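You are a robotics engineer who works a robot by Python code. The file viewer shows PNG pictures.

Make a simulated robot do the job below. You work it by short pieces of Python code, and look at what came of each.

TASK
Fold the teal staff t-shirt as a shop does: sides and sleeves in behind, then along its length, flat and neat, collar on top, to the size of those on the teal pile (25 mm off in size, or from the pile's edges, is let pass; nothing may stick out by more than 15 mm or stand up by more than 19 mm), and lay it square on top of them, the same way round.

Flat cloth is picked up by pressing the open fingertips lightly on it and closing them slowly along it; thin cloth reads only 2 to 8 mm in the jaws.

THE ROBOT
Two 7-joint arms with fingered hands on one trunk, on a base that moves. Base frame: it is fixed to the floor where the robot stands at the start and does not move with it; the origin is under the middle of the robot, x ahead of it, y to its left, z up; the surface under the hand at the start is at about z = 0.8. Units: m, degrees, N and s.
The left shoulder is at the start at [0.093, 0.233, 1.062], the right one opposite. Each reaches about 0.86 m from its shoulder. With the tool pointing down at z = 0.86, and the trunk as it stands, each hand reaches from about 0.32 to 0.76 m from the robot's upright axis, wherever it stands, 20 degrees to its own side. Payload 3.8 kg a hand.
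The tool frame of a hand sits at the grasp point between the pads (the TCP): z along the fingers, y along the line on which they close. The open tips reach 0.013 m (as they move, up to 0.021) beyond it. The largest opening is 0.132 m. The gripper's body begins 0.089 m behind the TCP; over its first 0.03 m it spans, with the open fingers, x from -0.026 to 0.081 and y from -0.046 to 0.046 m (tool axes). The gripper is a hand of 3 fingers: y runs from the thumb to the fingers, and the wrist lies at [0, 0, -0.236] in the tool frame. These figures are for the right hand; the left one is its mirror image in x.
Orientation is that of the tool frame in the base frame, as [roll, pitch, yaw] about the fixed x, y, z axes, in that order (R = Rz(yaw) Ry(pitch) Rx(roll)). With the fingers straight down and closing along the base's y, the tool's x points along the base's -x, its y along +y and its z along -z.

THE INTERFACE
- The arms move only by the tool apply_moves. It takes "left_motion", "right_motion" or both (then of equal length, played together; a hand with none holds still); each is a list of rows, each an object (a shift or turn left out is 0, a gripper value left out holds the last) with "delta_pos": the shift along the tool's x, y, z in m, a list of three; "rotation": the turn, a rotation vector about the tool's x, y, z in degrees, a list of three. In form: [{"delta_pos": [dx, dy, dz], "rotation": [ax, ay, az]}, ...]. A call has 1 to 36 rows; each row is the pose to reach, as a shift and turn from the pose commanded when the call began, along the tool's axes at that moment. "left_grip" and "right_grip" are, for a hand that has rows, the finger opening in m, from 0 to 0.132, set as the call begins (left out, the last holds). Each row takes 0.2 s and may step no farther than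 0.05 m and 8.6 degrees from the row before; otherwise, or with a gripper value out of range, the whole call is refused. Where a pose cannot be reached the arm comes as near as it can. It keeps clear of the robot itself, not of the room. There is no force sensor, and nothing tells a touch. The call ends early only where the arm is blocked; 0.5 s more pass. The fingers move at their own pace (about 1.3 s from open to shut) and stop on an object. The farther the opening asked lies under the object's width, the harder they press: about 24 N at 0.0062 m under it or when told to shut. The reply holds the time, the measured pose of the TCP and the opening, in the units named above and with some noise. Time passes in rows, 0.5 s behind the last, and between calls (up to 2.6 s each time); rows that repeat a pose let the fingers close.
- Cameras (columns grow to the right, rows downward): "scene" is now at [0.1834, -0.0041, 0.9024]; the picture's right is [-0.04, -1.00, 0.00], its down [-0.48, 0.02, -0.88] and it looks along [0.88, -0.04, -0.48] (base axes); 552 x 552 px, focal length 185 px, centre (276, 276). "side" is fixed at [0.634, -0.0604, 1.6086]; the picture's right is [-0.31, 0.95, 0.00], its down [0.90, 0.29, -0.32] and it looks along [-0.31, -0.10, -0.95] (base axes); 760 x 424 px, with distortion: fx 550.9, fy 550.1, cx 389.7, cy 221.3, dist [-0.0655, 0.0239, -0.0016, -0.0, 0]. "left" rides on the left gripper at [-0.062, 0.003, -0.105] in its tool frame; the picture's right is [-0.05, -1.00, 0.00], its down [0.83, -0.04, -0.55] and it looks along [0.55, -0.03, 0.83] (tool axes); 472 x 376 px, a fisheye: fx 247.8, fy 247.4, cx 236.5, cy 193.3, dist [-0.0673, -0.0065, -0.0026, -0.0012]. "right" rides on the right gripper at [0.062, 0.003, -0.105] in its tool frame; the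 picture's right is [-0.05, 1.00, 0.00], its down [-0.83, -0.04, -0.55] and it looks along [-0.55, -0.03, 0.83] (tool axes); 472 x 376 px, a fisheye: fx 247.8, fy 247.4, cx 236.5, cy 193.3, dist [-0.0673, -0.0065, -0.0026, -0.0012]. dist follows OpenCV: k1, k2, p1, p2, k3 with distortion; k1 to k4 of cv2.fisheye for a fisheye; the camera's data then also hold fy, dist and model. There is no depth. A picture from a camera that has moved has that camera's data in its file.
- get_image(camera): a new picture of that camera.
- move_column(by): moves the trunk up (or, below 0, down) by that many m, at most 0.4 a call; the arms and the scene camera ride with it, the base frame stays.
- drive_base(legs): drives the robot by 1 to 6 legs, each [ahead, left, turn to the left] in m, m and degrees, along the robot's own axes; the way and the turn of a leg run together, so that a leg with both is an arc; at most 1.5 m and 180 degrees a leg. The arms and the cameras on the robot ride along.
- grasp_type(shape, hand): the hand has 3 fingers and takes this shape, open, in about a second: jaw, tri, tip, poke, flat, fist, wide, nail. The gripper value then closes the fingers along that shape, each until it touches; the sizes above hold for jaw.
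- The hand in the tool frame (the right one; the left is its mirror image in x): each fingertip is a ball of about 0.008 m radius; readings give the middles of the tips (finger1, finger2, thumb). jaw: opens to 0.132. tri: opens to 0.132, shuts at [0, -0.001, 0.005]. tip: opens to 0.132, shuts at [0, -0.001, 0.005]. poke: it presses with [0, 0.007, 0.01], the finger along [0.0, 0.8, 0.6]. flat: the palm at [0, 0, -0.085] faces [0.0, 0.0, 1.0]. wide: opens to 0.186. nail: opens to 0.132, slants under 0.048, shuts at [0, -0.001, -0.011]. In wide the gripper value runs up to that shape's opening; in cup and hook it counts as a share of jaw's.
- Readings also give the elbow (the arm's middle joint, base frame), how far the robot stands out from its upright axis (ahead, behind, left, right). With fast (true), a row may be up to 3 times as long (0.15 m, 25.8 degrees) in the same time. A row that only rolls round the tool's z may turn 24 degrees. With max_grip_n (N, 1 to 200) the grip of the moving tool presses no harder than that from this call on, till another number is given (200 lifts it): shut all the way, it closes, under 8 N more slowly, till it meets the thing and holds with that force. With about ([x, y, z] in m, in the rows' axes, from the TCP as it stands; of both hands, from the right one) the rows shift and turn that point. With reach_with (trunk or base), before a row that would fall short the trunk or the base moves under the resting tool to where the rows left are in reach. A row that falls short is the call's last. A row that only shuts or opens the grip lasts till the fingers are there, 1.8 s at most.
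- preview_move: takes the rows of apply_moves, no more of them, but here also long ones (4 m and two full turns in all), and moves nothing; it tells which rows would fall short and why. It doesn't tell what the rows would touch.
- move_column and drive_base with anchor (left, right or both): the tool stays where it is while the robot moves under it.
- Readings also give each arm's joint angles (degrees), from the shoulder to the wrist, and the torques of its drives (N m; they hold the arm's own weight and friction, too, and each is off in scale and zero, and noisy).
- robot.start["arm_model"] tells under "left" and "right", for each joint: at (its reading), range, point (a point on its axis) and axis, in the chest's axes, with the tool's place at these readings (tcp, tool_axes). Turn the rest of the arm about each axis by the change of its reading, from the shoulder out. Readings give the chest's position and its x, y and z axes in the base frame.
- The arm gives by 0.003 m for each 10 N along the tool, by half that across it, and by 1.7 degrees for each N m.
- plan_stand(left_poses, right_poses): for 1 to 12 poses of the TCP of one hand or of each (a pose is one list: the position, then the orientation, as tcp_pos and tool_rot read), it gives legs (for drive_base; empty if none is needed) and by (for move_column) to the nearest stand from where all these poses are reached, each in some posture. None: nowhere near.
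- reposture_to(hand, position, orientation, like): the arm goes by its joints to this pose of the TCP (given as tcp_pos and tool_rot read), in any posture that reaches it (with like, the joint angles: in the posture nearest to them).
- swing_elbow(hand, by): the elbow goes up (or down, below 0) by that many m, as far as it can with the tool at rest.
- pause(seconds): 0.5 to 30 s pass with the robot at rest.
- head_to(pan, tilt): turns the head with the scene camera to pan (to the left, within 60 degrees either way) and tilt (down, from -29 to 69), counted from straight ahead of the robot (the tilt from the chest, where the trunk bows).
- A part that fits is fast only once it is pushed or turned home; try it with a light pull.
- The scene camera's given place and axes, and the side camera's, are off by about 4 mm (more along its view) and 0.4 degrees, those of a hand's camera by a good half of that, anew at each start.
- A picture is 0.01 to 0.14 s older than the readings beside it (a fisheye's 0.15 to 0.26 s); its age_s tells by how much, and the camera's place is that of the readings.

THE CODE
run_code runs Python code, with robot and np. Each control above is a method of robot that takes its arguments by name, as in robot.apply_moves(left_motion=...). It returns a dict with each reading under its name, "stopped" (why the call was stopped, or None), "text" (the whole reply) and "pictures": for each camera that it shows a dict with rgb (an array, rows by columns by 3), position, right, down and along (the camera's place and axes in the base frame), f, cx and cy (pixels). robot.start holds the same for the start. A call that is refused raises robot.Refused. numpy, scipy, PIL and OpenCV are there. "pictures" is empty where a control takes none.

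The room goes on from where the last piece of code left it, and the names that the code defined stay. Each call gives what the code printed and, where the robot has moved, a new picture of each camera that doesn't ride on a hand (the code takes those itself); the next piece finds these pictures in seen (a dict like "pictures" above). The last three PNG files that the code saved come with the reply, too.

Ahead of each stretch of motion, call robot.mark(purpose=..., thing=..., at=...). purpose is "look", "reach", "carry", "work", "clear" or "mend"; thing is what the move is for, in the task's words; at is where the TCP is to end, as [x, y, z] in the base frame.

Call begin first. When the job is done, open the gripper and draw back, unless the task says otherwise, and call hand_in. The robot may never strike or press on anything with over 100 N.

Request:
begin()

```text
The code runs in /workdir/runs/start0.
time: 0.0
left_tcp_pos: [0.4993, 0.0658, 0.9997]
left_tool_rot: [-179.7, -0.3, -179.9]
left_grip_width: 0.1319
left_shape: jaw
left_fingertips: [[-0.0122, 0.0741, 0.0047], [0.0111, 0.0737, 0.0052], [0.0003, -0.0743, 0.0037]]
left_joint angles: [136.1, 53.7, -77.6, 92.1, -67.6, 97.7, -19.8]
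left_joint torques: [15.15, 3.97, 4.98, -1.31, 0.01, 0.1, -0.1]
left_elbow: [0.375, 0.3338, 1.1839]
right_tcp_pos: [0.3801, -0.3326, 0.9979]
right_tool_rot: [179.8, -0.1, 179.8]
right_grip_width: 0.1319
right_shape: jaw
right_fingertips: [[0.0125, 0.074, 0.0048], [-0.0121, 0.0742, 0.0052], [0.0004, -0.0754, 0.004]]
right_joint angles: [39.4, 138.7, -0.7, 117.4, -43.7, 78.4, 119.5]
right_joint torques: [4.54, 8.07, 5.48, -3.26, 0.07, 0.13, -0.05]
right_elbow: [0.113, -0.46, 1.273]
trunk travel left (down, up): [-0.35, 0.132]
robot x, y, heading: [0.0011, -0.0021, -0.2]
stands out: [0.59, 0.28, 0.4, 0.54]
chest position: [0.0467, 0.0, 1.049]
chest axes: [[0.874, 0.0, -0.4859], [0.0, 1.0, 0.0], [0.4859, 0.0, 0.874]]
head pan, tilt: [-2.6, 28.5]
at 0 s; pictures: scene, side
```

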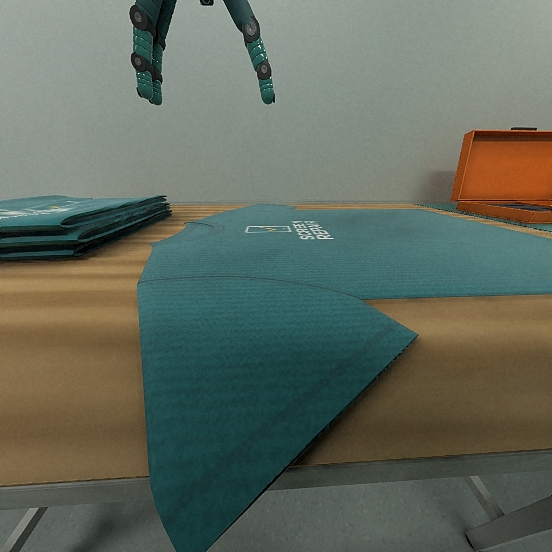

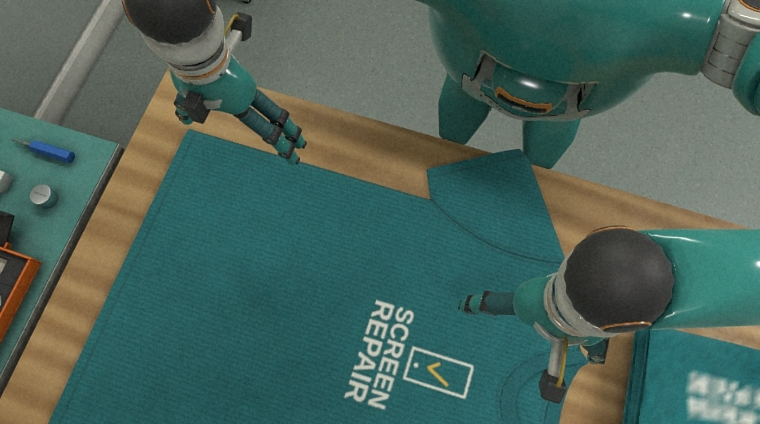

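```python
import json, cv2
from PIL import Image
print(robot.start.keys())
print(json.dumps(robot.start['arm_model']))
for k,v in robot.start['pictures'].items():
    print(k,{a:(b if a!='rgb' else b.shape) for a,b in v.items()})
P={}
for c in ['left','right','scene','side']:
    r=robot.get_image(camera=c)
    print(r.keys())
    P[c]=r['pictures'][c]
    print(c,{a:(b if a!='rgb' else b.shape) for a,b in P[c].items()})
def save(p,name,s=2):
    im=Image.fromarray(p['rgb'] if isinstance(p,dict) else p)
    im=im.resize((int(im.width*s),int(im.height*s)),Image.LANCZOS); im.save(name)
save(P['left'],'l.png');save(P['right'],'r.png');save(P['side'],'side.png')
```

```text
dict_keys(['stopped', 'text', 'time', 'left_tcp_pos', 'left_tool_rot', 'left_grip_width', 'left_shape', 'left_fingertips', 'left_joint angles', 'left_joint torques', 'left_elbow', 'right_tcp_pos', 'right_tool_rot', 'right_grip_width', 'right_shape', 'right_fingertips', 'right_joint angles', 'right_joint torques', 'right_elbow', 'trunk travel left (down, up)', 'robot x, y, heading', 'stands out', 'chest position', 'chest axes', 'head pan, tilt', 'pictures', 'arm_model'])
{"left": {"at": [136.06, 53.73, -77.58, 92.11, -67.64, 97.68, -19.76], "range": [[-66.0, 170.0], [-23.0, 147.0], [-147.0, 147.0], [2.0, 144.0], [-164.0, 164.0], [-115.0, 115.0], [-172.0, 172.0]], "point": [[0.02, 0.1739, 0.0], [0.0342, 0.2325, 0.0335], [0.0881, 0.271, 0.104], [0.2213, 0.3337, 0.2776], [0.2597, 0.2557, 0.3265], [0.3058, 0.0672, 0.3839], [0.3324, 0.0669, 0.3357]], "axis": [[0.0, -0.9553, -0.2955], [-0.7201, -0.2051, 0.6629], [-0.5575, -0.3978, -0.7286], [0.7921, 0.008, -0.6104], [-0.2279, 0.9315, -0.2836], [0.825, 0.3394, 0.4518], [-0.482, 0.0054, 0.8762]], "slides": [false, false, false, false, false, false, false], "tcp":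 [0.4198, 0.0659, 0.1768], "tool_axes": [[-0.8762, -0.0014, -0.482], [0.0014, 1.0, -0.0054], [0.482, -0.0054, -0.8762]]}, "right": {"at": [39.45, 138.72, -0.66, 117.45, -43.65, 78.44, 119.52], "range": [[-66.0, 170.0], [-23.0, 147.0], [-147.0, 147.0], [2.0, 144.0], [-164.0, 164.0], [-115.0, 115.0], [-172.0, 172.0]], "point": [[0.02, -0.1739, 0.0], [0.033, -0.2415, 0.0044], [0.0008, -0.3088, 0.0661], [-0.0511, -0.4603, 0.2278], [0.0311, -0.4304, 0.2756], [0.2019, -0.3333, 0.3241], [0.2286, -0.3331, 0.276]], "axis": [[0.0, -0.9553, 0.2955], [-0.7722, -0.1878, -0.607], [-0.3322, -0.695, 0.6377], [-0.5326, 0.6962, 0.4813], [0.844, 0.4798, 0.2398], [-0.4295, 0.8723, -0.2338], [0.484, 0.0038, -0.8751]], "slides": [false, false, false, false, false, false, false], "tcp": [0.3163, -0.3324, 0.1173], "tool_axes": [[-0.8751, 0.0043, -0.484], [0.0019, 1.0, 0.0054], [0.484, 0.0038, -0.8751]]}}
scene {'position': array([ 0.1834, -0.0041,  0.9024]), 'right': array([-0.0448, -0.999 ,  0.    ]), 'down': array([-0.4768,  0.0214, -0.8788]), 'along': array([ 0.8779, -0.0394, -0.4772]), 'f': 185.0, 'cx': 276.0, 'cy': 276.0, 'age_s': 0.097, 'rgb': (552, 552, 3)}
right {'position': array([ 0.3177, -0.3289,  1.1017]), 'right': array([0.0562, 0.9984, 0.0045]), 'down': array([ 0.8316, -0.0493,  0.5532]), 'along': array([ 0.5526, -0.0273, -0.833 ]), 'f': 247.8, 'cx': 236.5, 'cy': 193.3, 'fy': 247.4, 'dist': array([-0.0673, -0.0065, -0.0026, -0.0012]), 'model': 'fisheye', 'age_s': 0.229, 'rgb': (376, 472, 3)}
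left {'position': array([0.5615, 0.0696, 1.103 ]), 'right': array([ 0.0531, -0.9986,  0.0041]), 'down': array([-0.828 , -0.0417,  0.5592]), 'along': array([-0.5583, -0.033 , -0.829 ]), 'f': 247.8, 'cx': 236.5, 'cy': 193.3, 'fy': 247.4, 'dist': array([-0.0673, -0.0065, -0.0026, -0.0012]), 'model': 'fisheye', 'age_s': 0.158, 'rgb': (376, 472, 3)}
side {'position': array([ 0.634 , -0.0604,  1.6086]), 'right': array([-0.3069,  0.9518,  0.    ]), 'down': array([ 0.9013,  0.2906, -0.3211]), 'along': array([-0.3056, -0.0985, -0.947 ]), 'f': 550.9, 'cx': 389.7, 'cy': 221.3, 'fy': 550.1, 'dist': array([-0.0655,  0.0239, -0.0016, -0.    ,  0.    ]), 'model': 'radial', 'age_s': 0.097, 'rgb': (424, 760, 3)}
dict_keys(['stopped', 'text', 'taken', 'pictures'])
left {'position': array([0.5615, 0.0696, 1.103 ]), 'right': array([ 0.0531, -0.9986,  0.0041]), 'down': array([-0.828 , -0.0417,  0.5592]), 'along': array([-0.5583, -0.033 , -0.829 ]), 'f': 247.8, 'cx': 236.5, 'cy': 193.3, 'fy': 247.4, 'dist': array([-0.0673, -0.0065, -0.0026, -0.0012]), 'model': 'fisheye', 'age_s': 0.158, 'rgb': (376, 472, 3)}
dict_keys(['stopped', 'text', 'taken', 'pictures'])
right {'position': array([ 0.3177, -0.3289,  1.1017]), 'right': array([0.0562, 0.9984, 0.0045]), 'down': array([ 0.8316, -0.0493,  0.5532]), 'along': array([ 0.5526, -0.0273, -0.833 ]), 'f': 247.8, 'cx': 236.5, 'cy': 193.3, 'fy': 247.4, 'dist': array([-0.0673, -0.0065, -0.0026, -0.0012]), 'model': 'fisheye', 'age_s': 0.229, 'rgb': (376, 472, 3)}
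dict_keys(['stopped', 'text', 'taken', 'pictures'])
scene {'position': array([ 0.1834, -0.0041,  0.9024]), 'right': array([-0.0448, -0.999 ,  0.    ]), 'down': array([-0.4768,  0.0214, -0.8788]), 'along': array([ 0.8779, -0.0394, -0.4772]), 'f': 185.0, 'cx': 276.0, 'cy': 276.0, 'age_s': 0.097, 'rgb': (552, 552, 3)}
dict_keys(['stopped', 'text', 'taken', 'pictures'])
side {'position': array([ 0.634 , -0.0604,  1.6086]), 'right': array([-0.3069,  0.9518,  0.    ]), 'down': array([ 0.9013,  0.2906, -0.3211]), 'along': array([-0.3056, -0.0985, -0.947 ]), 'f': 550.9, 'cx': 389.7, 'cy': 221.3, 'fy': 550.1, 'dist': array([-0.0655,  0.0239, -0.0016, -0.    ,  0.    ]), 'model': 'radial', 'age_s': 0.097, 'rgb': (424, 760, 3)}
at 0 s; pictures: l.png, r.png, side.png
```

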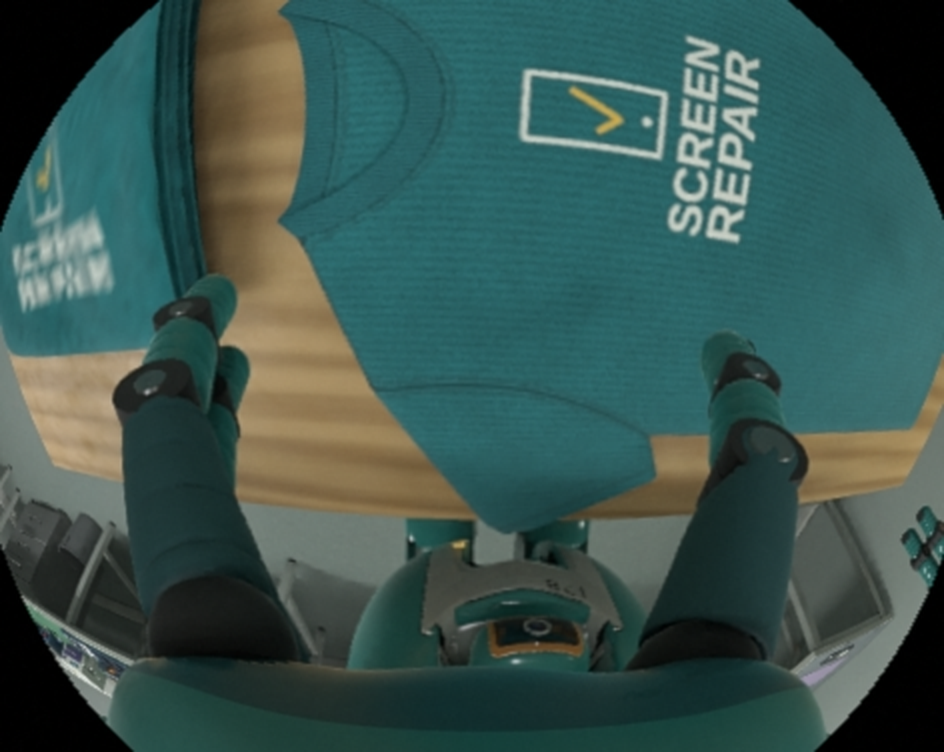

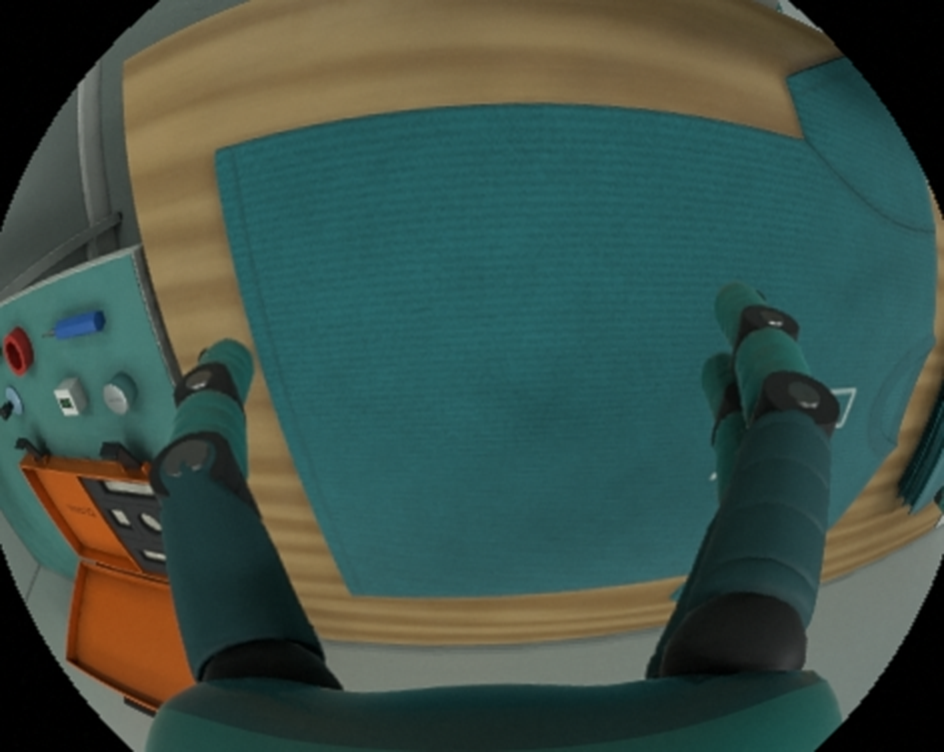

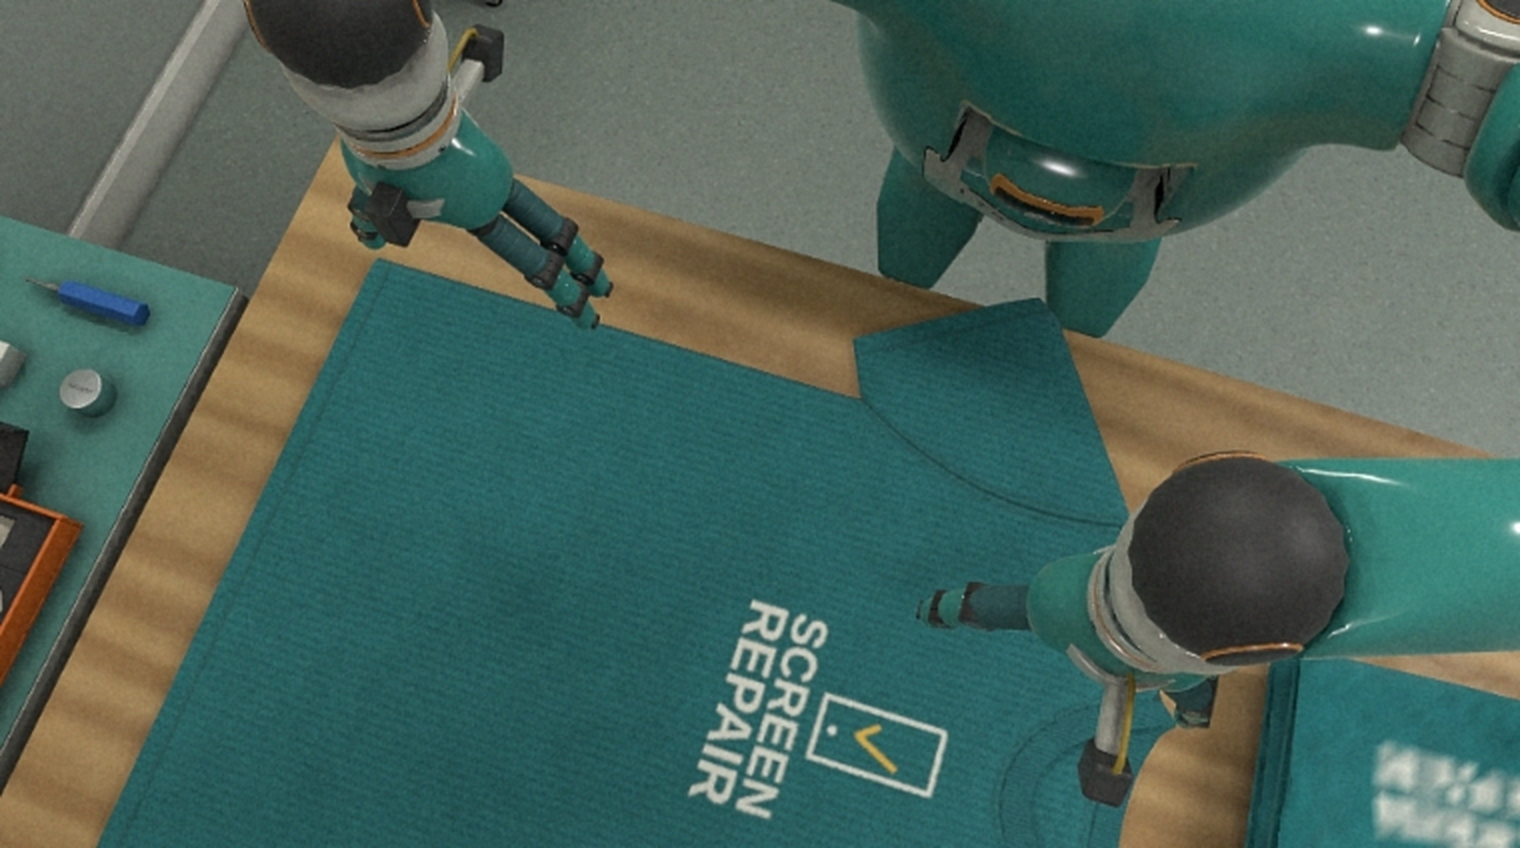

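```python
def proj(p,X):
    X=np.asarray(X,float); d=X-p['position']
    x=d@p['right']; y=d@p['down']; z=d@p['along']
    fy=p.get('fy',p['f']); m=p.get('model')
    if m=='fisheye':
        r=np.hypot(x,y)+1e-12; th=np.arctan2(r,z); k=p['dist']
        td=th*(1+k[0]*th**2+k[1]*th**4+k[2]*th**6+k[3]*th**8)
        u=p['cx']+p['f']*td*x/r; v=p['cy']+fy*td*y/r
        ok=th<1.35
    else:
        zz=np.where(z>1e-3,z,1e-3); a=x/zz;b=y/zz; ok=z>1e-3
        if m=='radial':
            k1,k2,p1,p2,k3=p['dist']; r2=a*a+b*b; ok=ok&(r2<1.2)
            s=1+k1*r2+k2*r2**2+k3*r2**3
            a,b=a*s+2*p1*a*b+p2*(r2+2*a*a), b*s+p1*(r2+2*b*b)+2*p2*a*b
        u=p['cx']+p['f']*a; v=p['cy']+fy*b
    return np.where(ok,u,-1e3),np.where(ok,v,-1e3)
def ray(p,u,v):
    fy=p.get('fy',p['f']); m=p.get('model')
    a=(u-p['cx'])/p['f']; b=(v-p['cy'])/fy
    if m=='fisheye':
        td=np.hypot(a,b); k=p['dist']; th=td
        for i in range(30): th=td/(1+k[0]*th**2+k[1]*th**4+k[2]*th**6+k[3]*th**8)
        d=np.array([np.sin(th)*a/td,np.sin(th)*b/td,np.cos(th)])
    elif m=='radial':
        q=cv2.undistortPoints(np.array([[[u,v]]],float),np.array([[p['f'],0,p['cx']],[0,fy,p['cy']],[0,0,1]]),np.array(p['dist']))[0,0]
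        d=np.array([q[0],q[1],1])
    else: d=np.array([a,b,1])
    d=d[0]*p['right']+d[1]*p['down']+d[2]*p['along']
    return d/np.linalg.norm(d)
def hit(p,u,v,z=0.8):
    d=ray(p,u,v); t=(z-p['position'][2])/d[2]; return p['position']+t*d
def tri(obs):
    A=np.zeros((3,3));b=np.zeros(3)
    for p,u,v in obs:
        d=ray(p,u,v);M=np.eye(3)-np.outer(d,d);A+=M;b+=M@p['position']
    X=np.linalg.solve(A,b)
    return X,[round(float(np.linalg.norm(np.cross(X-p['position'],ray(p,u,v)))),4) for p,u,v in obs]
def ortho(p,z=0.8,xr=(0.15,1.05),yr=(-0.65,0.65),res=0.001,grid=0.05,name=None,gain=1.3):
    # up = +x, left = +y
    xs=np.arange(xr[1],xr[0],-res); ys=np.arange(yr[1],yr[0],-res)
    X=np.stack(list(np.meshgrid(xs,ys,indexing='ij'))+[np.full((len(xs),len(ys)),z)],-1)
    u,v=proj(p,X)
    im=cv2.remap(p['rgb'],u.astype(np.float32),v.astype(np.float32),cv2.INTER_CUBIC)
    im=np.clip(im*gain,0,255).astype(np.uint8)
    if grid:
        ov=im.copy()
        for x in np.arange(np.ceil(xr[0]/grid)*grid,xr[1],grid):
            r=int(round((xr[1]-x)/res)); cv2.line(ov,(0,r),(im.shape[1],r),(255,255,255),1)
        for y in np.arange(np.ceil(yr[0]/grid)*grid,yr[1],grid):
            c=int(round((yr[1]-y)/res)); cv2.line(ov,(c,0),(c,im.shape[0]),(255,255,255),1)
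        im=cv2.addWeighted(im,0.8,ov,0.2,0)
        for x in np.arange(np.ceil(xr[0]/grid)*grid,xr[1],grid):
            r=int(round((xr[1]-x)/res)); cv2.putText(im,'%.2f'%x,(2,r-2),0,0.4,(255,255,0),1)
        for y in np.arange(np.ceil(yr[0]/grid)*grid,yr[1],grid):
            c=int(round((yr[1]-y)/res)); cv2.putText(im,'%.2f'%y,(c-15,12),0,0.4,(255,255,0),1)
    if name: Image.fromarray(im).save(name)
    return im
P0=P
ortho(P['side'],name='o1.png');ortho(P['left'],name='o2.png');ortho(P['right'],name='o3.png');
```

```text
at 0 s; pictures: o1.png, o2.png, o3.png
```

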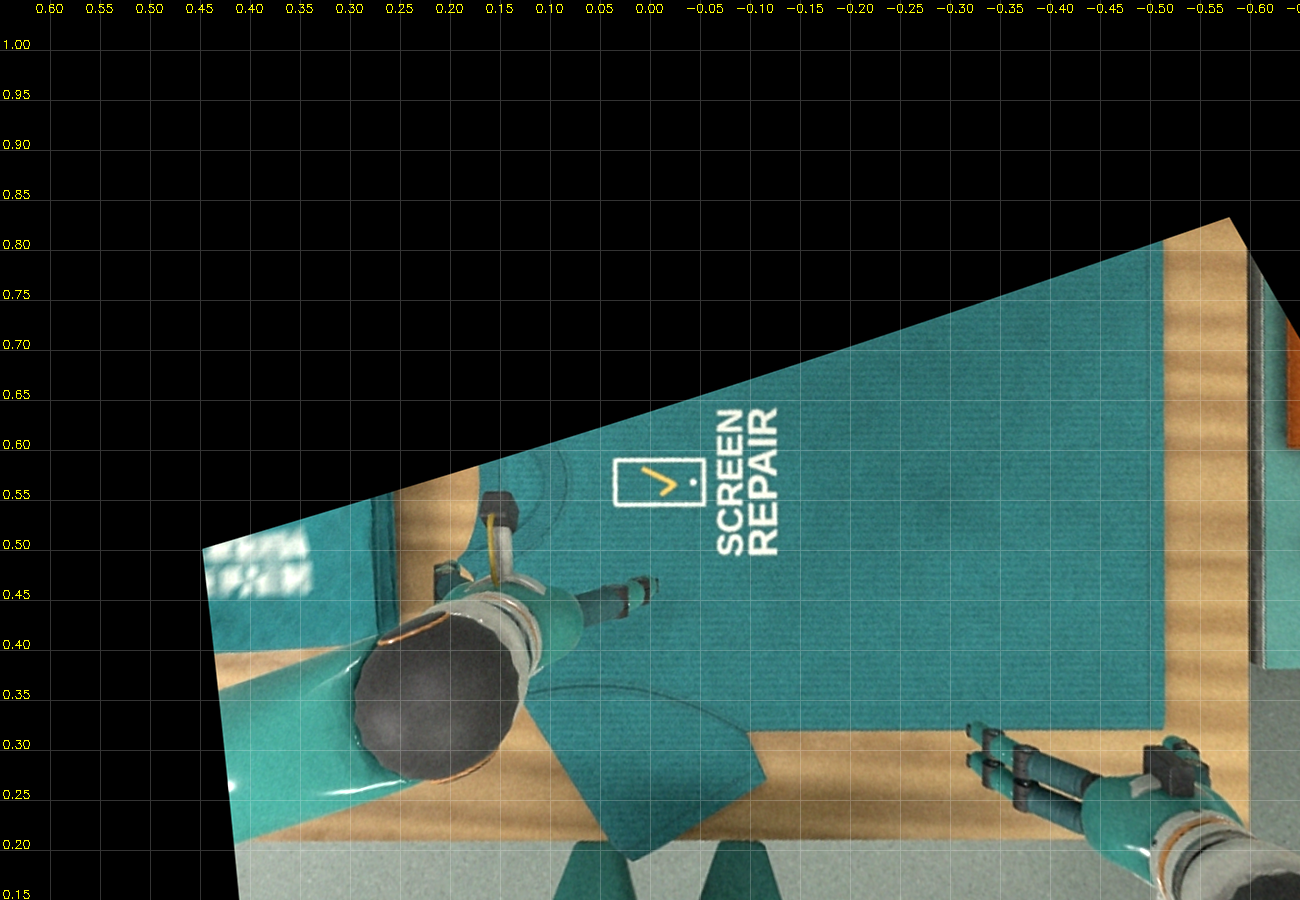

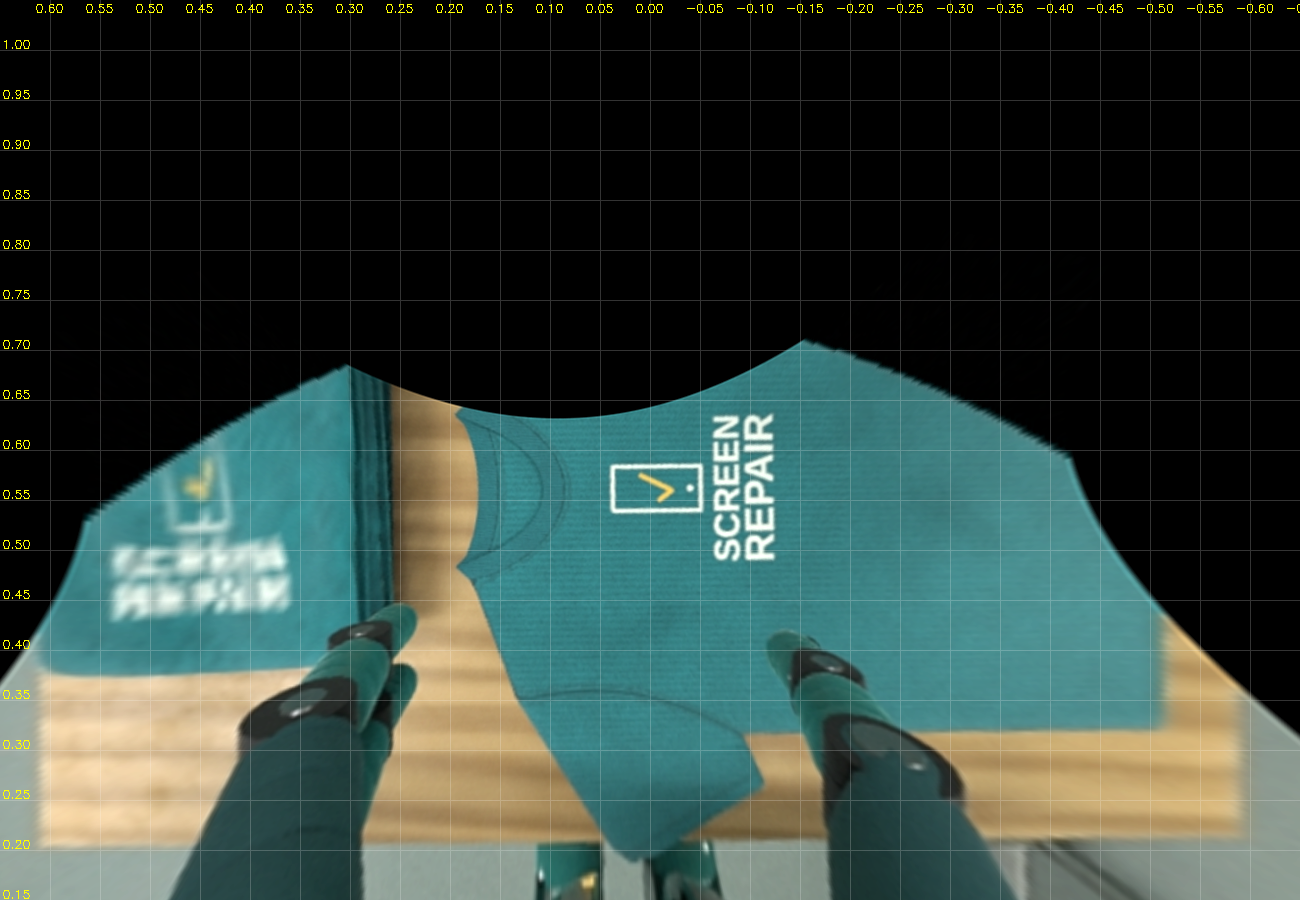

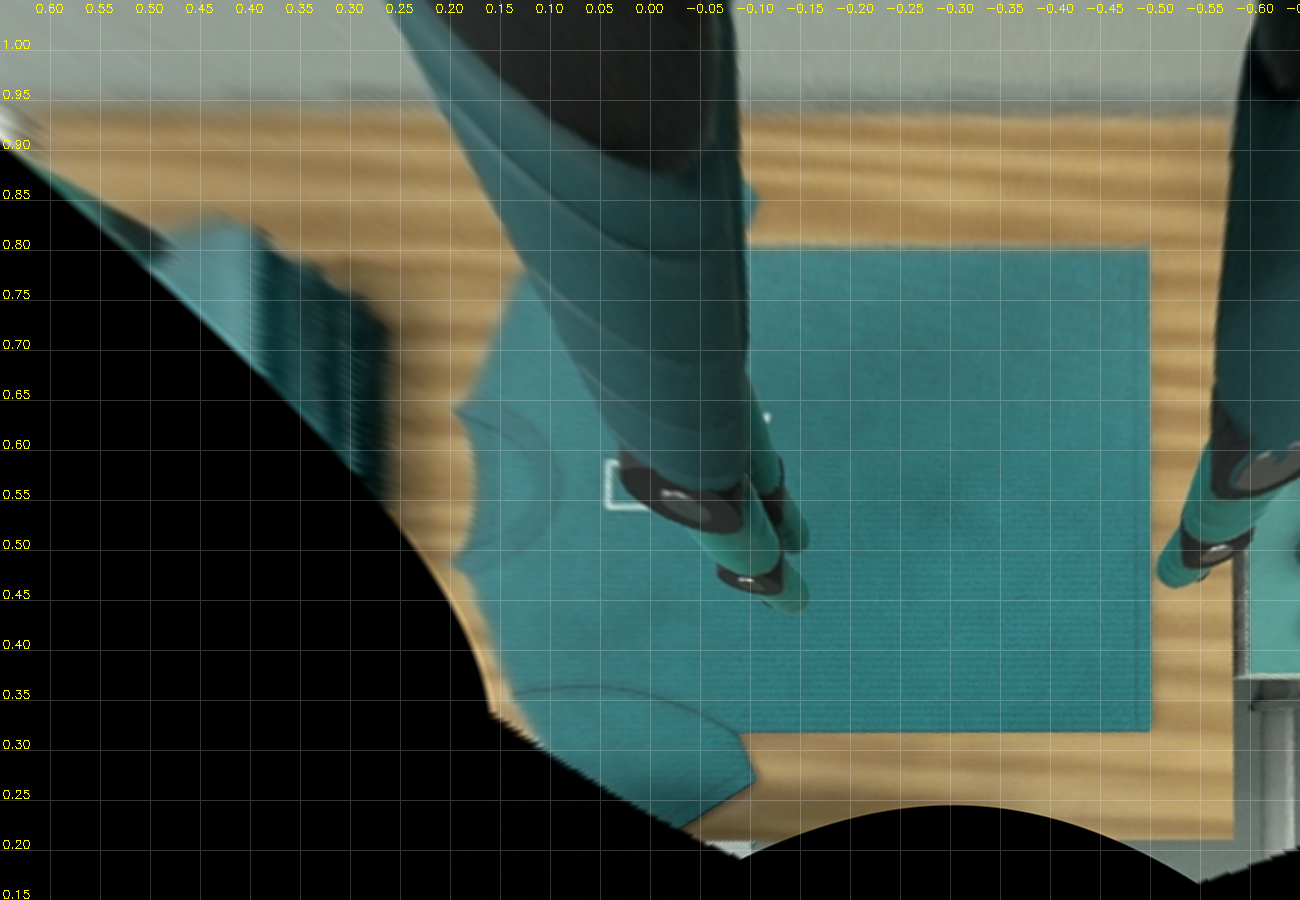

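```python
def crop(p,box,name,s=4,gain=1.5):
    a=p['rgb'][box[1]:box[3],box[0]:box[2]].astype(float)*gain
    im=Image.fromarray(np.clip(a,0,255).astype(np.uint8))
    im.resize((int(im.width*s),int(im.height*s)),Image.BICUBIC).save(name)
def avg(c,n=6):
    ps=[robot.get_image(camera=c)['pictures'][c] for i in range(n)]
    p=dict(ps[-1]); p['rgb']=np.mean([q['rgb'].astype(float) for q in ps],0).round().astype(np.uint8); return p
S0=avg('scene')
crop(S0,(120,270,450,552),'a.png',3.5,2)
crop(S0,(0,170,300,290),'b.png',5,1.8)
crop(P['left'],(0,0,240,200),'c.png',5,1.6)
```

```text
at 0 s; pictures: a.png, b.png, c.png
```

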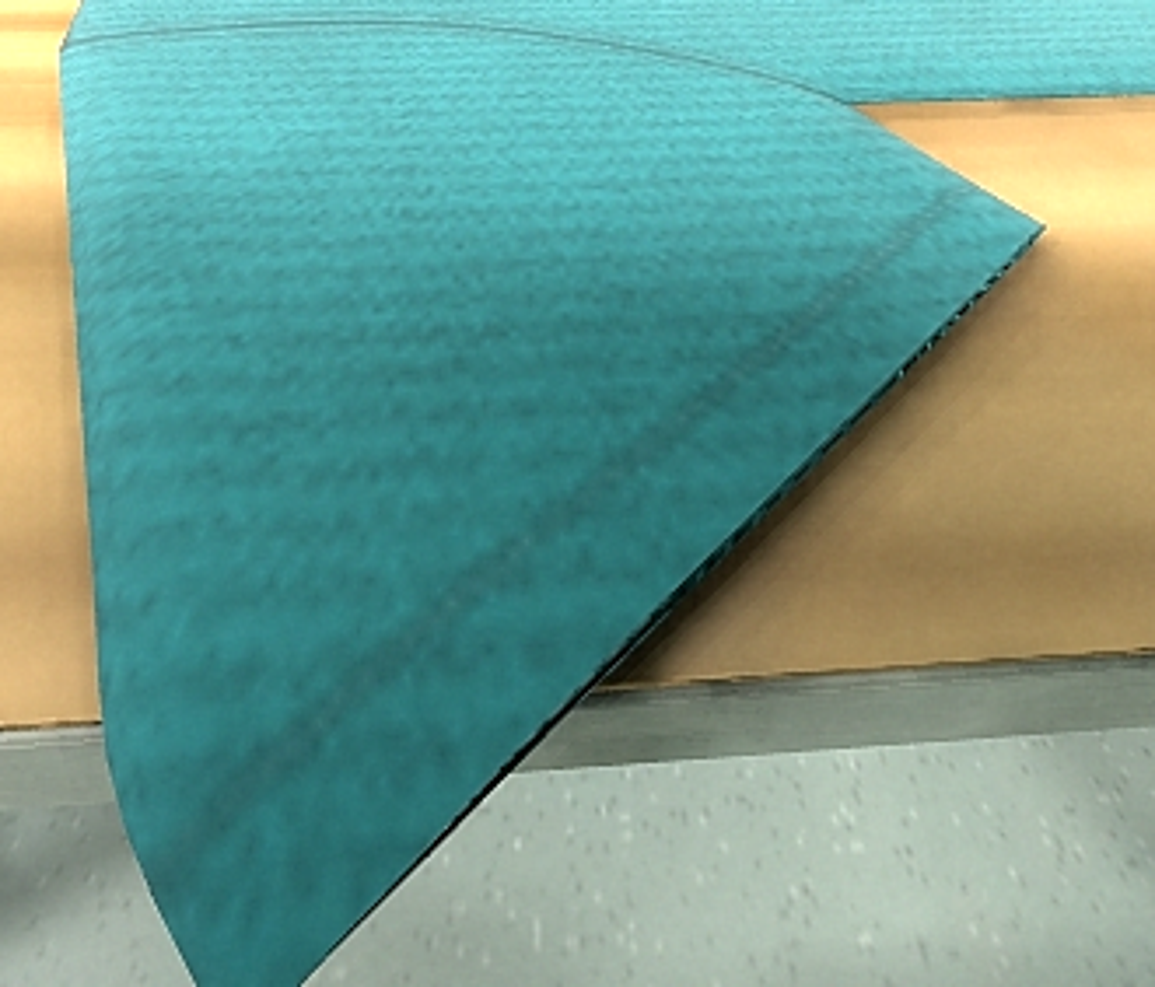

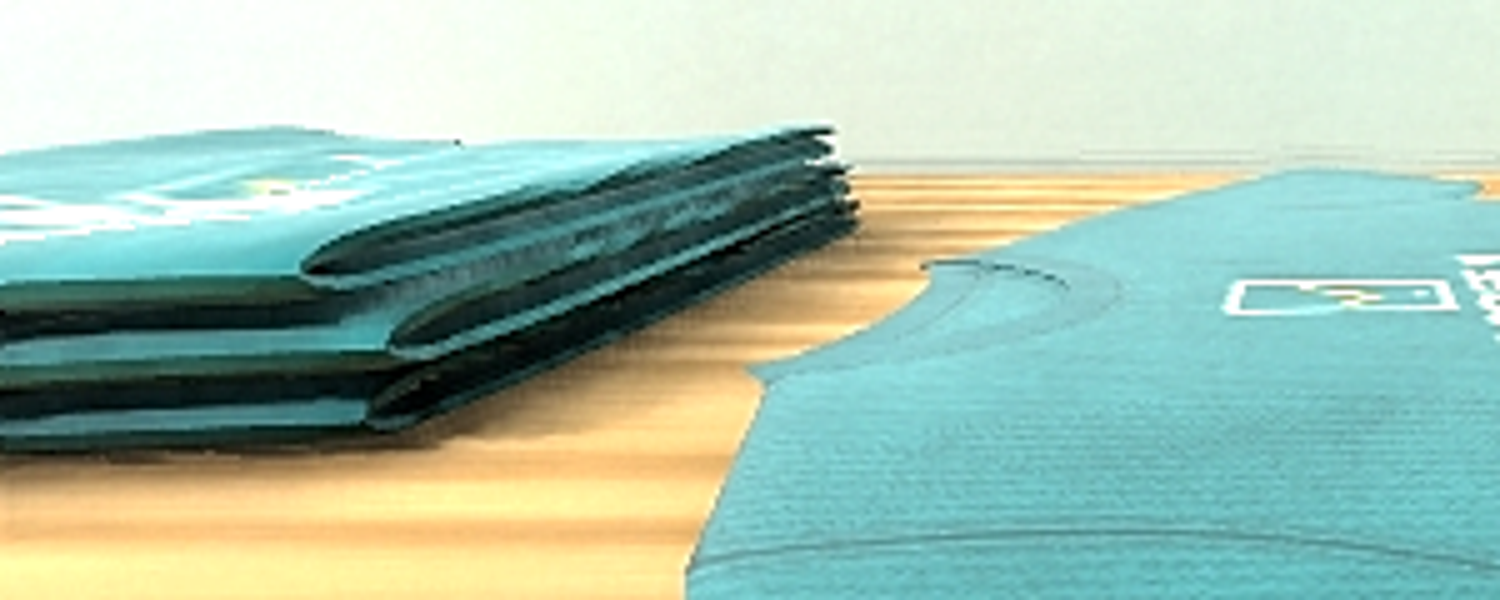

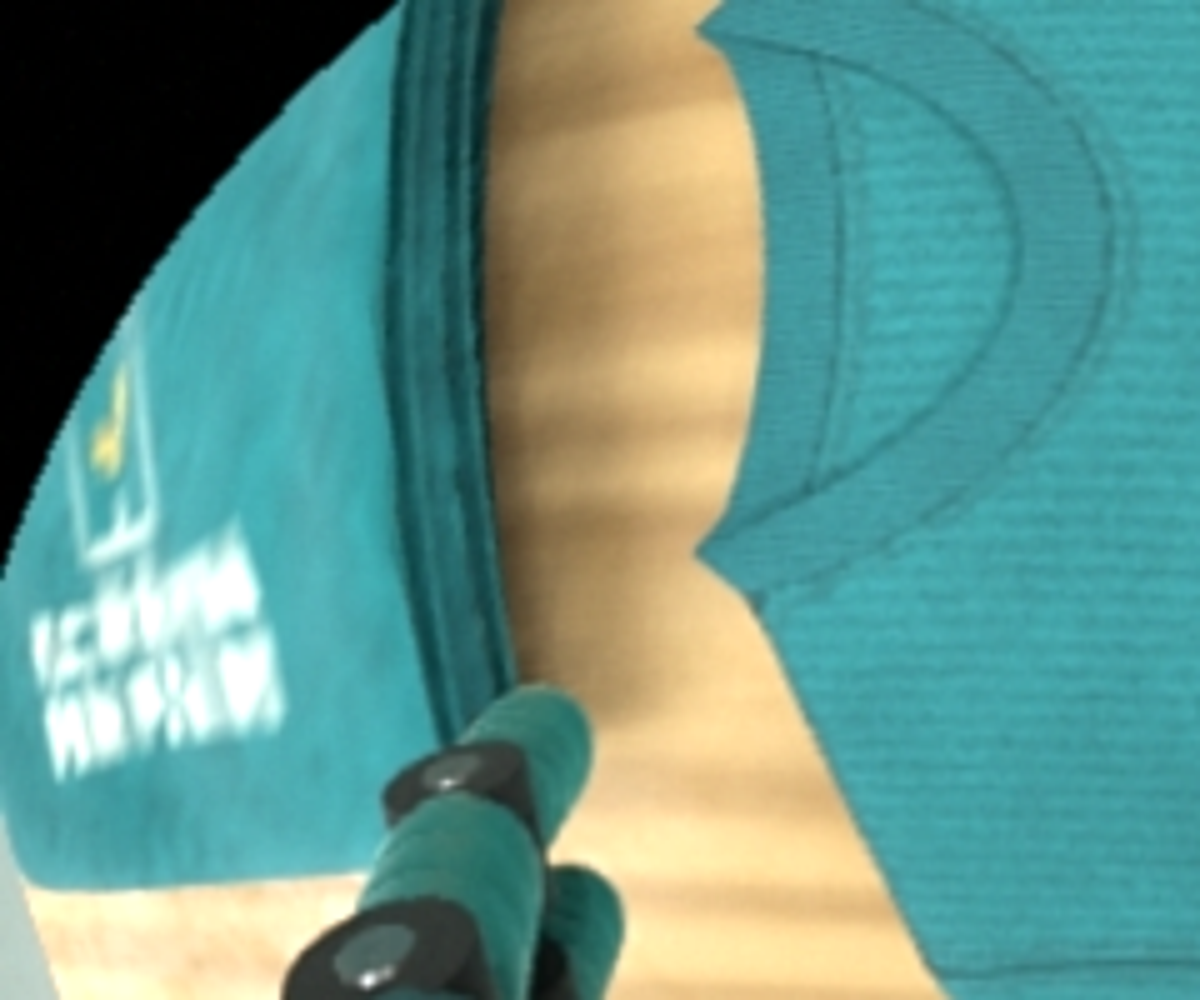

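```python
robot.mark(purpose="look",thing="the teal pile",at=[0.4993,0.0658,0.9997])
r=robot.head_to(pan=35,tilt=25)
print(r['text'])
S1=avg('scene')
crop(S1,(60,190,400,330),'a.png',4.5,1.6)
print({a:b for a,b in S1.items() if a!='rgb'})
ortho(P['left'],z=0.845,xr=(0.3,0.85),yr=(0.15,0.65),res=0.0006,name='o2.png');
```

```text
time: 1.4
left_tcp_pos: [0.4993, 0.0658, 0.9997]
left_tool_rot: [-179.7, -0.3, -179.9]
left_grip_width: 0.1319
left_shape: jaw
left_fingertips: [[-0.0122, 0.0741, 0.0047], [0.0111, 0.0737, 0.0052], [0.0003, -0.0743, 0.0037]]
left_joint angles: [136.1, 53.7, -77.6, 92.1, -67.6, 97.7, -19.8]
left_joint torques: [15.23, 4.09, 4.97, -1.07, -0.01, 0.13, -0.07]
left_elbow: [0.375, 0.3338, 1.1839]
right_tcp_pos: [0.3801, -0.3326, 0.9979]
right_tool_rot: [179.8, -0.1, 179.8]
right_grip_width: 0.1319
right_shape: jaw
right_fingertips: [[0.0125, 0.074, 0.0048], [-0.0121, 0.0742, 0.0052], [0.0004, -0.0754, 0.004]]
right_joint angles: [39.4, 138.7, -0.7, 117.4, -43.7, 78.4, 119.5]
right_joint torques: [4.46, 7.95, 5.58, -3.1, 0.08, 0.12, -0.06]
right_elbow: [0.113, -0.46, 1.273]
trunk travel left (down, up): [-0.35, 0.132]
robot x, y, heading: [0.0011, -0.0021, -0.2]
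stands out: [0.59, 0.28, 0.4, 0.54]
chest position: [0.0467, 0.0, 1.049]
chest axes: [[0.874, 0.0, -0.4859], [0.0, 1.0, 0.0], [0.4859, 0.0, 0.874]]
head pan, tilt: [34.9, 25.0]
{'position': array([0.1679, 0.0534, 0.9081]), 'right': array([ 0.5727, -0.8198,  0.    ]), 'down': array([-0.3464, -0.2419, -0.9064]), 'along': array([ 0.743 ,  0.519 , -0.4225]), 'f': 185.0, 'cx': 276.0, 'cy': 276.0, 'age_s': 0.1}
at 1 s; pictures: scene, side, a.png, o2.png
```

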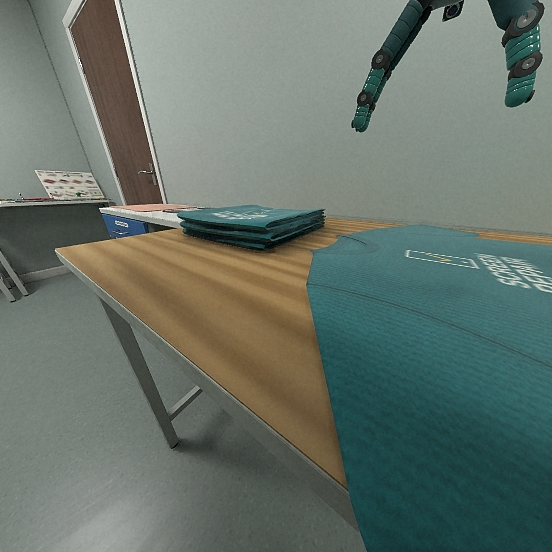

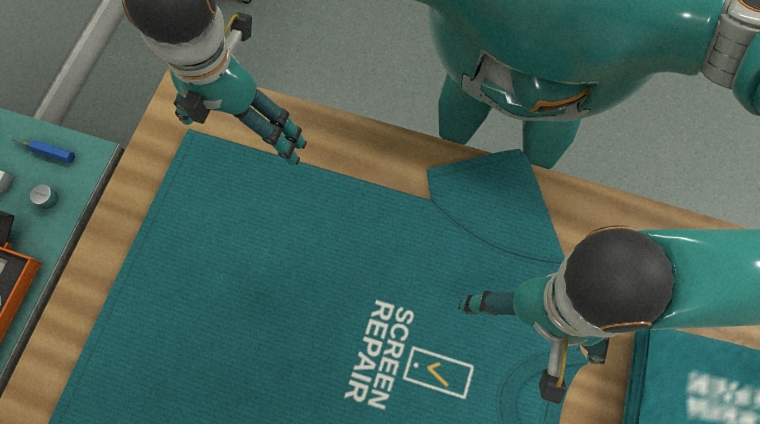

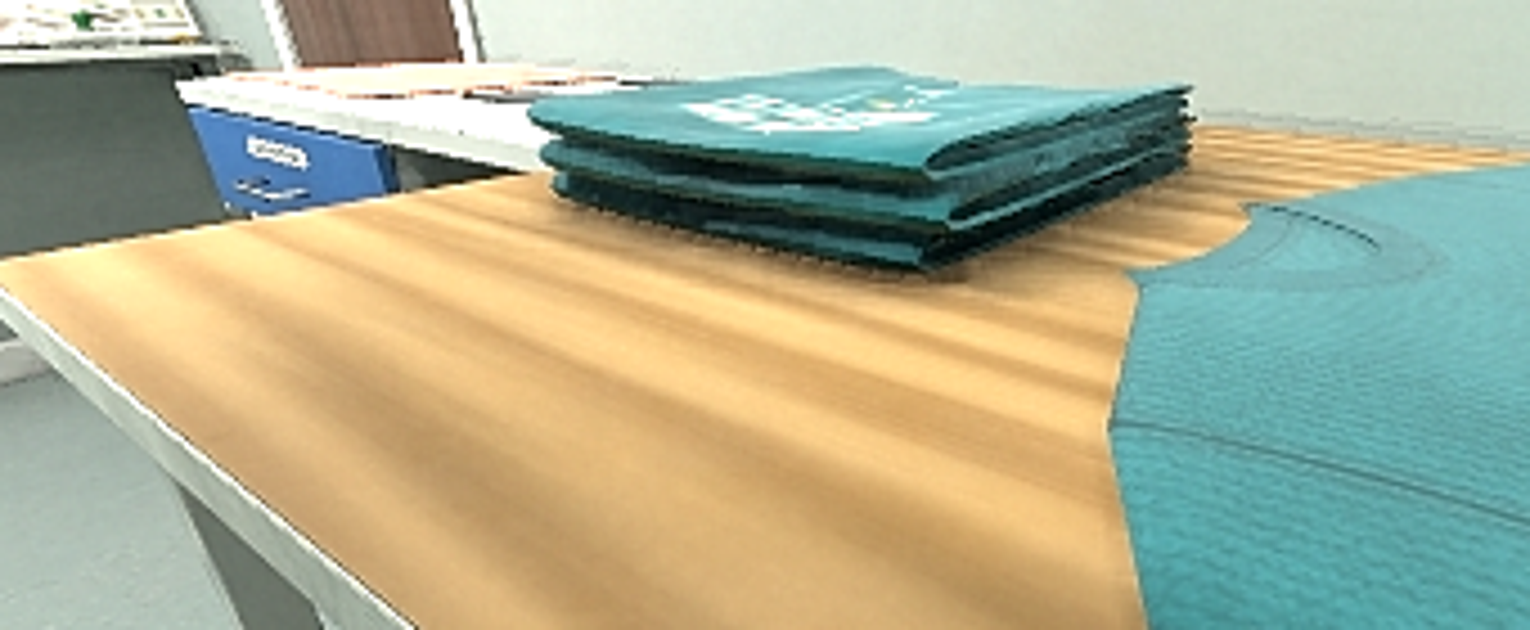

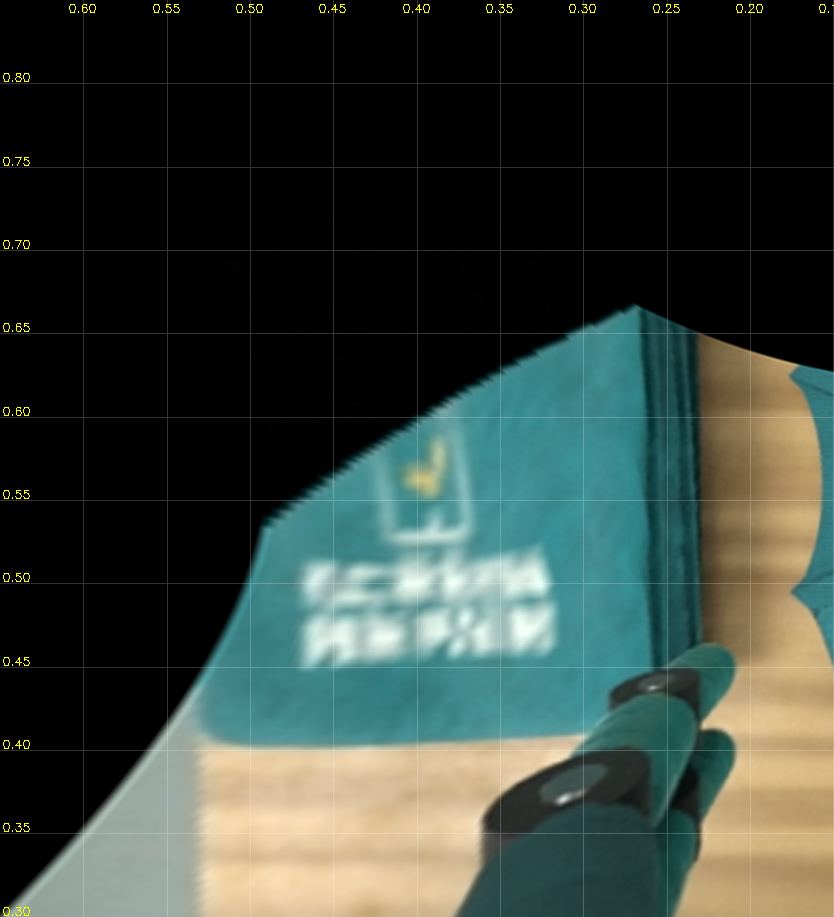

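```python
f=lambda x,y:(60+x/4.5-0.5,190+y/4.5-0.5)
g=lambda x,y:(0+x/5-0.5,170+y/5-0.5)
for n,(x,y),z in [('bot near right',(925,268),0.8),('bot near left',(556,196),0.802),('bot far right',(1190,168),0.8),('neck near',(1125,270),0.802),('neck far',(1242,205),0.802),('table corner',(-15,265),0.8)]:
    print(n,hit(S1,*f(x,y),z).round(4))
print('S0 bot near right',hit(S0,*g(375,432),0.8),'far',hit(S0,*g(858,228),0.8),'neck',hit(S0,*g(748,372),0.802),hit(S0,*g(920,266),0.802))
print('top near right',tri([(S1,*f(925,165)),(S0,*g(300,268))]))
print('top far right',tri([(S1,*f(1192,87)),(S0,*g(835,130))]))
print('top near left',tri([(S1,*f(528,110)),(P['left'],3.5,172)]))
# intersections with the plane y=0.262
for n,p,uv in [('tfr',S1,f(1192,87)),('tfr',S0,g(835,130)),('tnr',S1,f(925,165)),('tnr',S0,g(300,268))]:
    d=ray(p,*uv);print(n,(p['position']+d*(0.265-p['position'][1])/d[1]).round(4))
crop(P['right'],(400,150,472,300),'c.png',7,1.6)
from scipy.spatial.transform import Rotation as Ro
def Rm(rpy): return Ro.from_euler('xyz',rpy,degrees=True).as_matrix()
def Rdown(yaw,lean=0):
    # fingers down; tool y points along base direction 'yaw' (deg from +x); lean>0 tips the fingers toward tool +y
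    y=np.array([np.cos(np.radians(yaw)),np.sin(np.radians(yaw)),0]); z=np.array([0,0,-1.]); x=np.cross(y,z)
    return np.stack([x,y,z],1)@Ro.from_rotvec([-lean,0,0],degrees=True).as_matrix()
def rpy(R): return Ro.from_matrix(R).as_euler('xyz',degrees=True).round(2).tolist()
cur={h:(np.array(r[h+'_tcp_pos']),Rm(r[h+'_tool_rot'])) for h in ['left','right']}
def row(h,p,R,base=None):
    p0,R0=base or cur[h]
    return {'delta_pos':(R0.T@(np.array(p)-p0)).round(5).tolist(),'rotation':Ro.from_matrix(R0.T@R).as_rotvec(degrees=True).round(3).tolist()}
for h,p in [('left',(0.43,0.31,0.83)),('right',(0.43,-0.315,0.83))]:
    for yaw in [0,180]:
        rr=robot.preview_move(**{h+'_motion':[row(h,p,Rdown(yaw)),row(h,(0.6,p[1],1.06),Rdown(yaw)),row(h,(0.3,p[1],0.83),Rdown(yaw,40 if yaw==0 else -40))]})
        print(h,yaw,rr)
```

```text
bot near right [0.4506 0.2777 0.8   ]
bot near left [0.4359 0.5472 0.802 ]
bot far right [0.7533 0.2741 0.8   ]
neck near [0.4928 0.2003 0.802 ]
neck far [0.6479 0.2011 0.802 ]
table corner [0.2109 0.629  0.8   ]
S0 bot near right [0.445892   0.27660029 0.8       ] far [0.76118452 0.27928026 0.8       ] neck [0.48992203 0.19444727 0.802     ] [0.6484765 0.1993503 0.802    ]
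top near right (array([0.44608796, 0.27267574, 0.84651853]), [0.0002, 0.0002])
top far right (array([0.80149298, 0.2975046 , 0.84984395]), [0.0001, 0.0001])
top near left (array([0.41697311, 0.51872009, 0.85238876]), [0.0031, 0.0031])
tfr [0.7172 0.265  0.8577]
tfr [0.7348 0.265  0.8554]
tnr [0.4363 0.265  0.8485]
tnr [0.4389 0.265  0.8483]
left 0 {'stopped': None, 'text': 'left hand would fall short: row 3 (row 3: joint 4 at its end (1 is at the shoulder); short by 0.146 m and 18.0 degrees; the last pose is in reach with the trunk moved by -0.3 m; with reach_with the robot looks for a place from which the rows are in reach)\nleft fingertips at the last pose, as now bent (base frame): [[0.36, 0.298, 0.874], [0.36, 0.322, 0.874], [0.245, 0.31, 0.778]]', 'left hand would fall short': 'row 3 (row 3: joint 4 at its end (1 is at the shoulder); short by 0.146 m and 18.0 degrees; the last pose is in reach with the trunk moved by -0.3 m; with reach_with the robot looks for a place from which the rows are in reach)', 'left fingertips at the last pose, as now bent (base frame)': [[0.36, 0.298, 0.874], [0.36, 0.322, 0.874], [0.245, 0.31, 0.778]], 'pictures': {}}
left 180 {'stopped': None, 'text': 'left hand would fall short: row 3 (row 3: joint 4 at its end (1 is at the shoulder); short by 0.147 m and 18.0 degrees; the last pose is in reach with the trunk moved by -0.3 m; with reach_with the robot looks for a place from which the rows are in reach)\nleft fingertips at the last pose, as now bent (base frame): [[0.247, 0.322, 0.778], [0.247, 0.298, 0.778], [0.36, 0.31, 0.875]]', 'left hand would fall short': 'row 3 (row 3: joint 4 at its end (1 is at the shoulder); short by 0.147 m and 18.0 degrees; the last pose is in reach with the trunk moved by -0.3 m; with reach_with the robot looks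 for a place from which the rows are in reach)', 'left fingertips at the last pose, as now bent (base frame)': [[0.247, 0.322, 0.778], [0.247, 0.298, 0.778], [0.36, 0.31, 0.875]], 'pictures': {}}
right 0 {'stopped': None, 'text': 'right hand would fall short: row 1, 2, 3 (row 1: joint 2, 7 at its end (1 is at the shoulder); short by 0.065 m and 33.0 degrees; the last pose is in reach with the trunk moved by -0.3 m; with reach_with the robot looks for a place from which the rows are in reach)\nright fingertips at the last pose, as now bent (base frame): [[0.36, -0.303, 0.874], [0.36, -0.327, 0.874], [0.245, -0.315, 0.779]]', 'right hand would fall short': 'row 1, 2, 3 (row 1: joint 2, 7 at its end (1 is at the shoulder); short by 0.065 m and 33.0 degrees; the last pose is in reach with the trunk moved by -0.3 m; with reach_with the robot looks for a place from which the rows are in reach)', 'right fingertips at the last pose, as now bent (base frame)': [[0.36, -0.303, 0.874], [0.36, -0.327, 0.874], [0.245, -0.315, 0.779]], 'pictures': {}}
right 180 {'stopped': None, 'text': 'right hand would fall short: row 2, 3 (row 2: joint 2 at its end (1 is at the shoulder); short by 0.048 m and 0.0 degrees; the last pose is in reach with the trunk moved by -0.3 m; with reach_with the robot looks for a place from which the rows are in reach)\nright fingertips at the last pose, as now bent (base frame): [[0.246, -0.327, 0.779], [0.246, -0.303, 0.779], [0.36, -0.315, 0.875]]', 'right hand would fall short': 'row 2, 3 (row 2: joint 2 at its end (1 is at the shoulder); short by 0.048 m and 0.0 degrees; the last pose is in reach with the trunk moved by -0.3 m; with reach_with the robot looks for a place from which the rows are in reach)', 'right fingertips at the last pose, as now bent (base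 frame)': [[0.246, -0.327, 0.779], [0.246, -0.303, 0.779], [0.36, -0.315, 0.875]], 'pictures': {}}
at 1 s; pictures: scene, side, c.png
```

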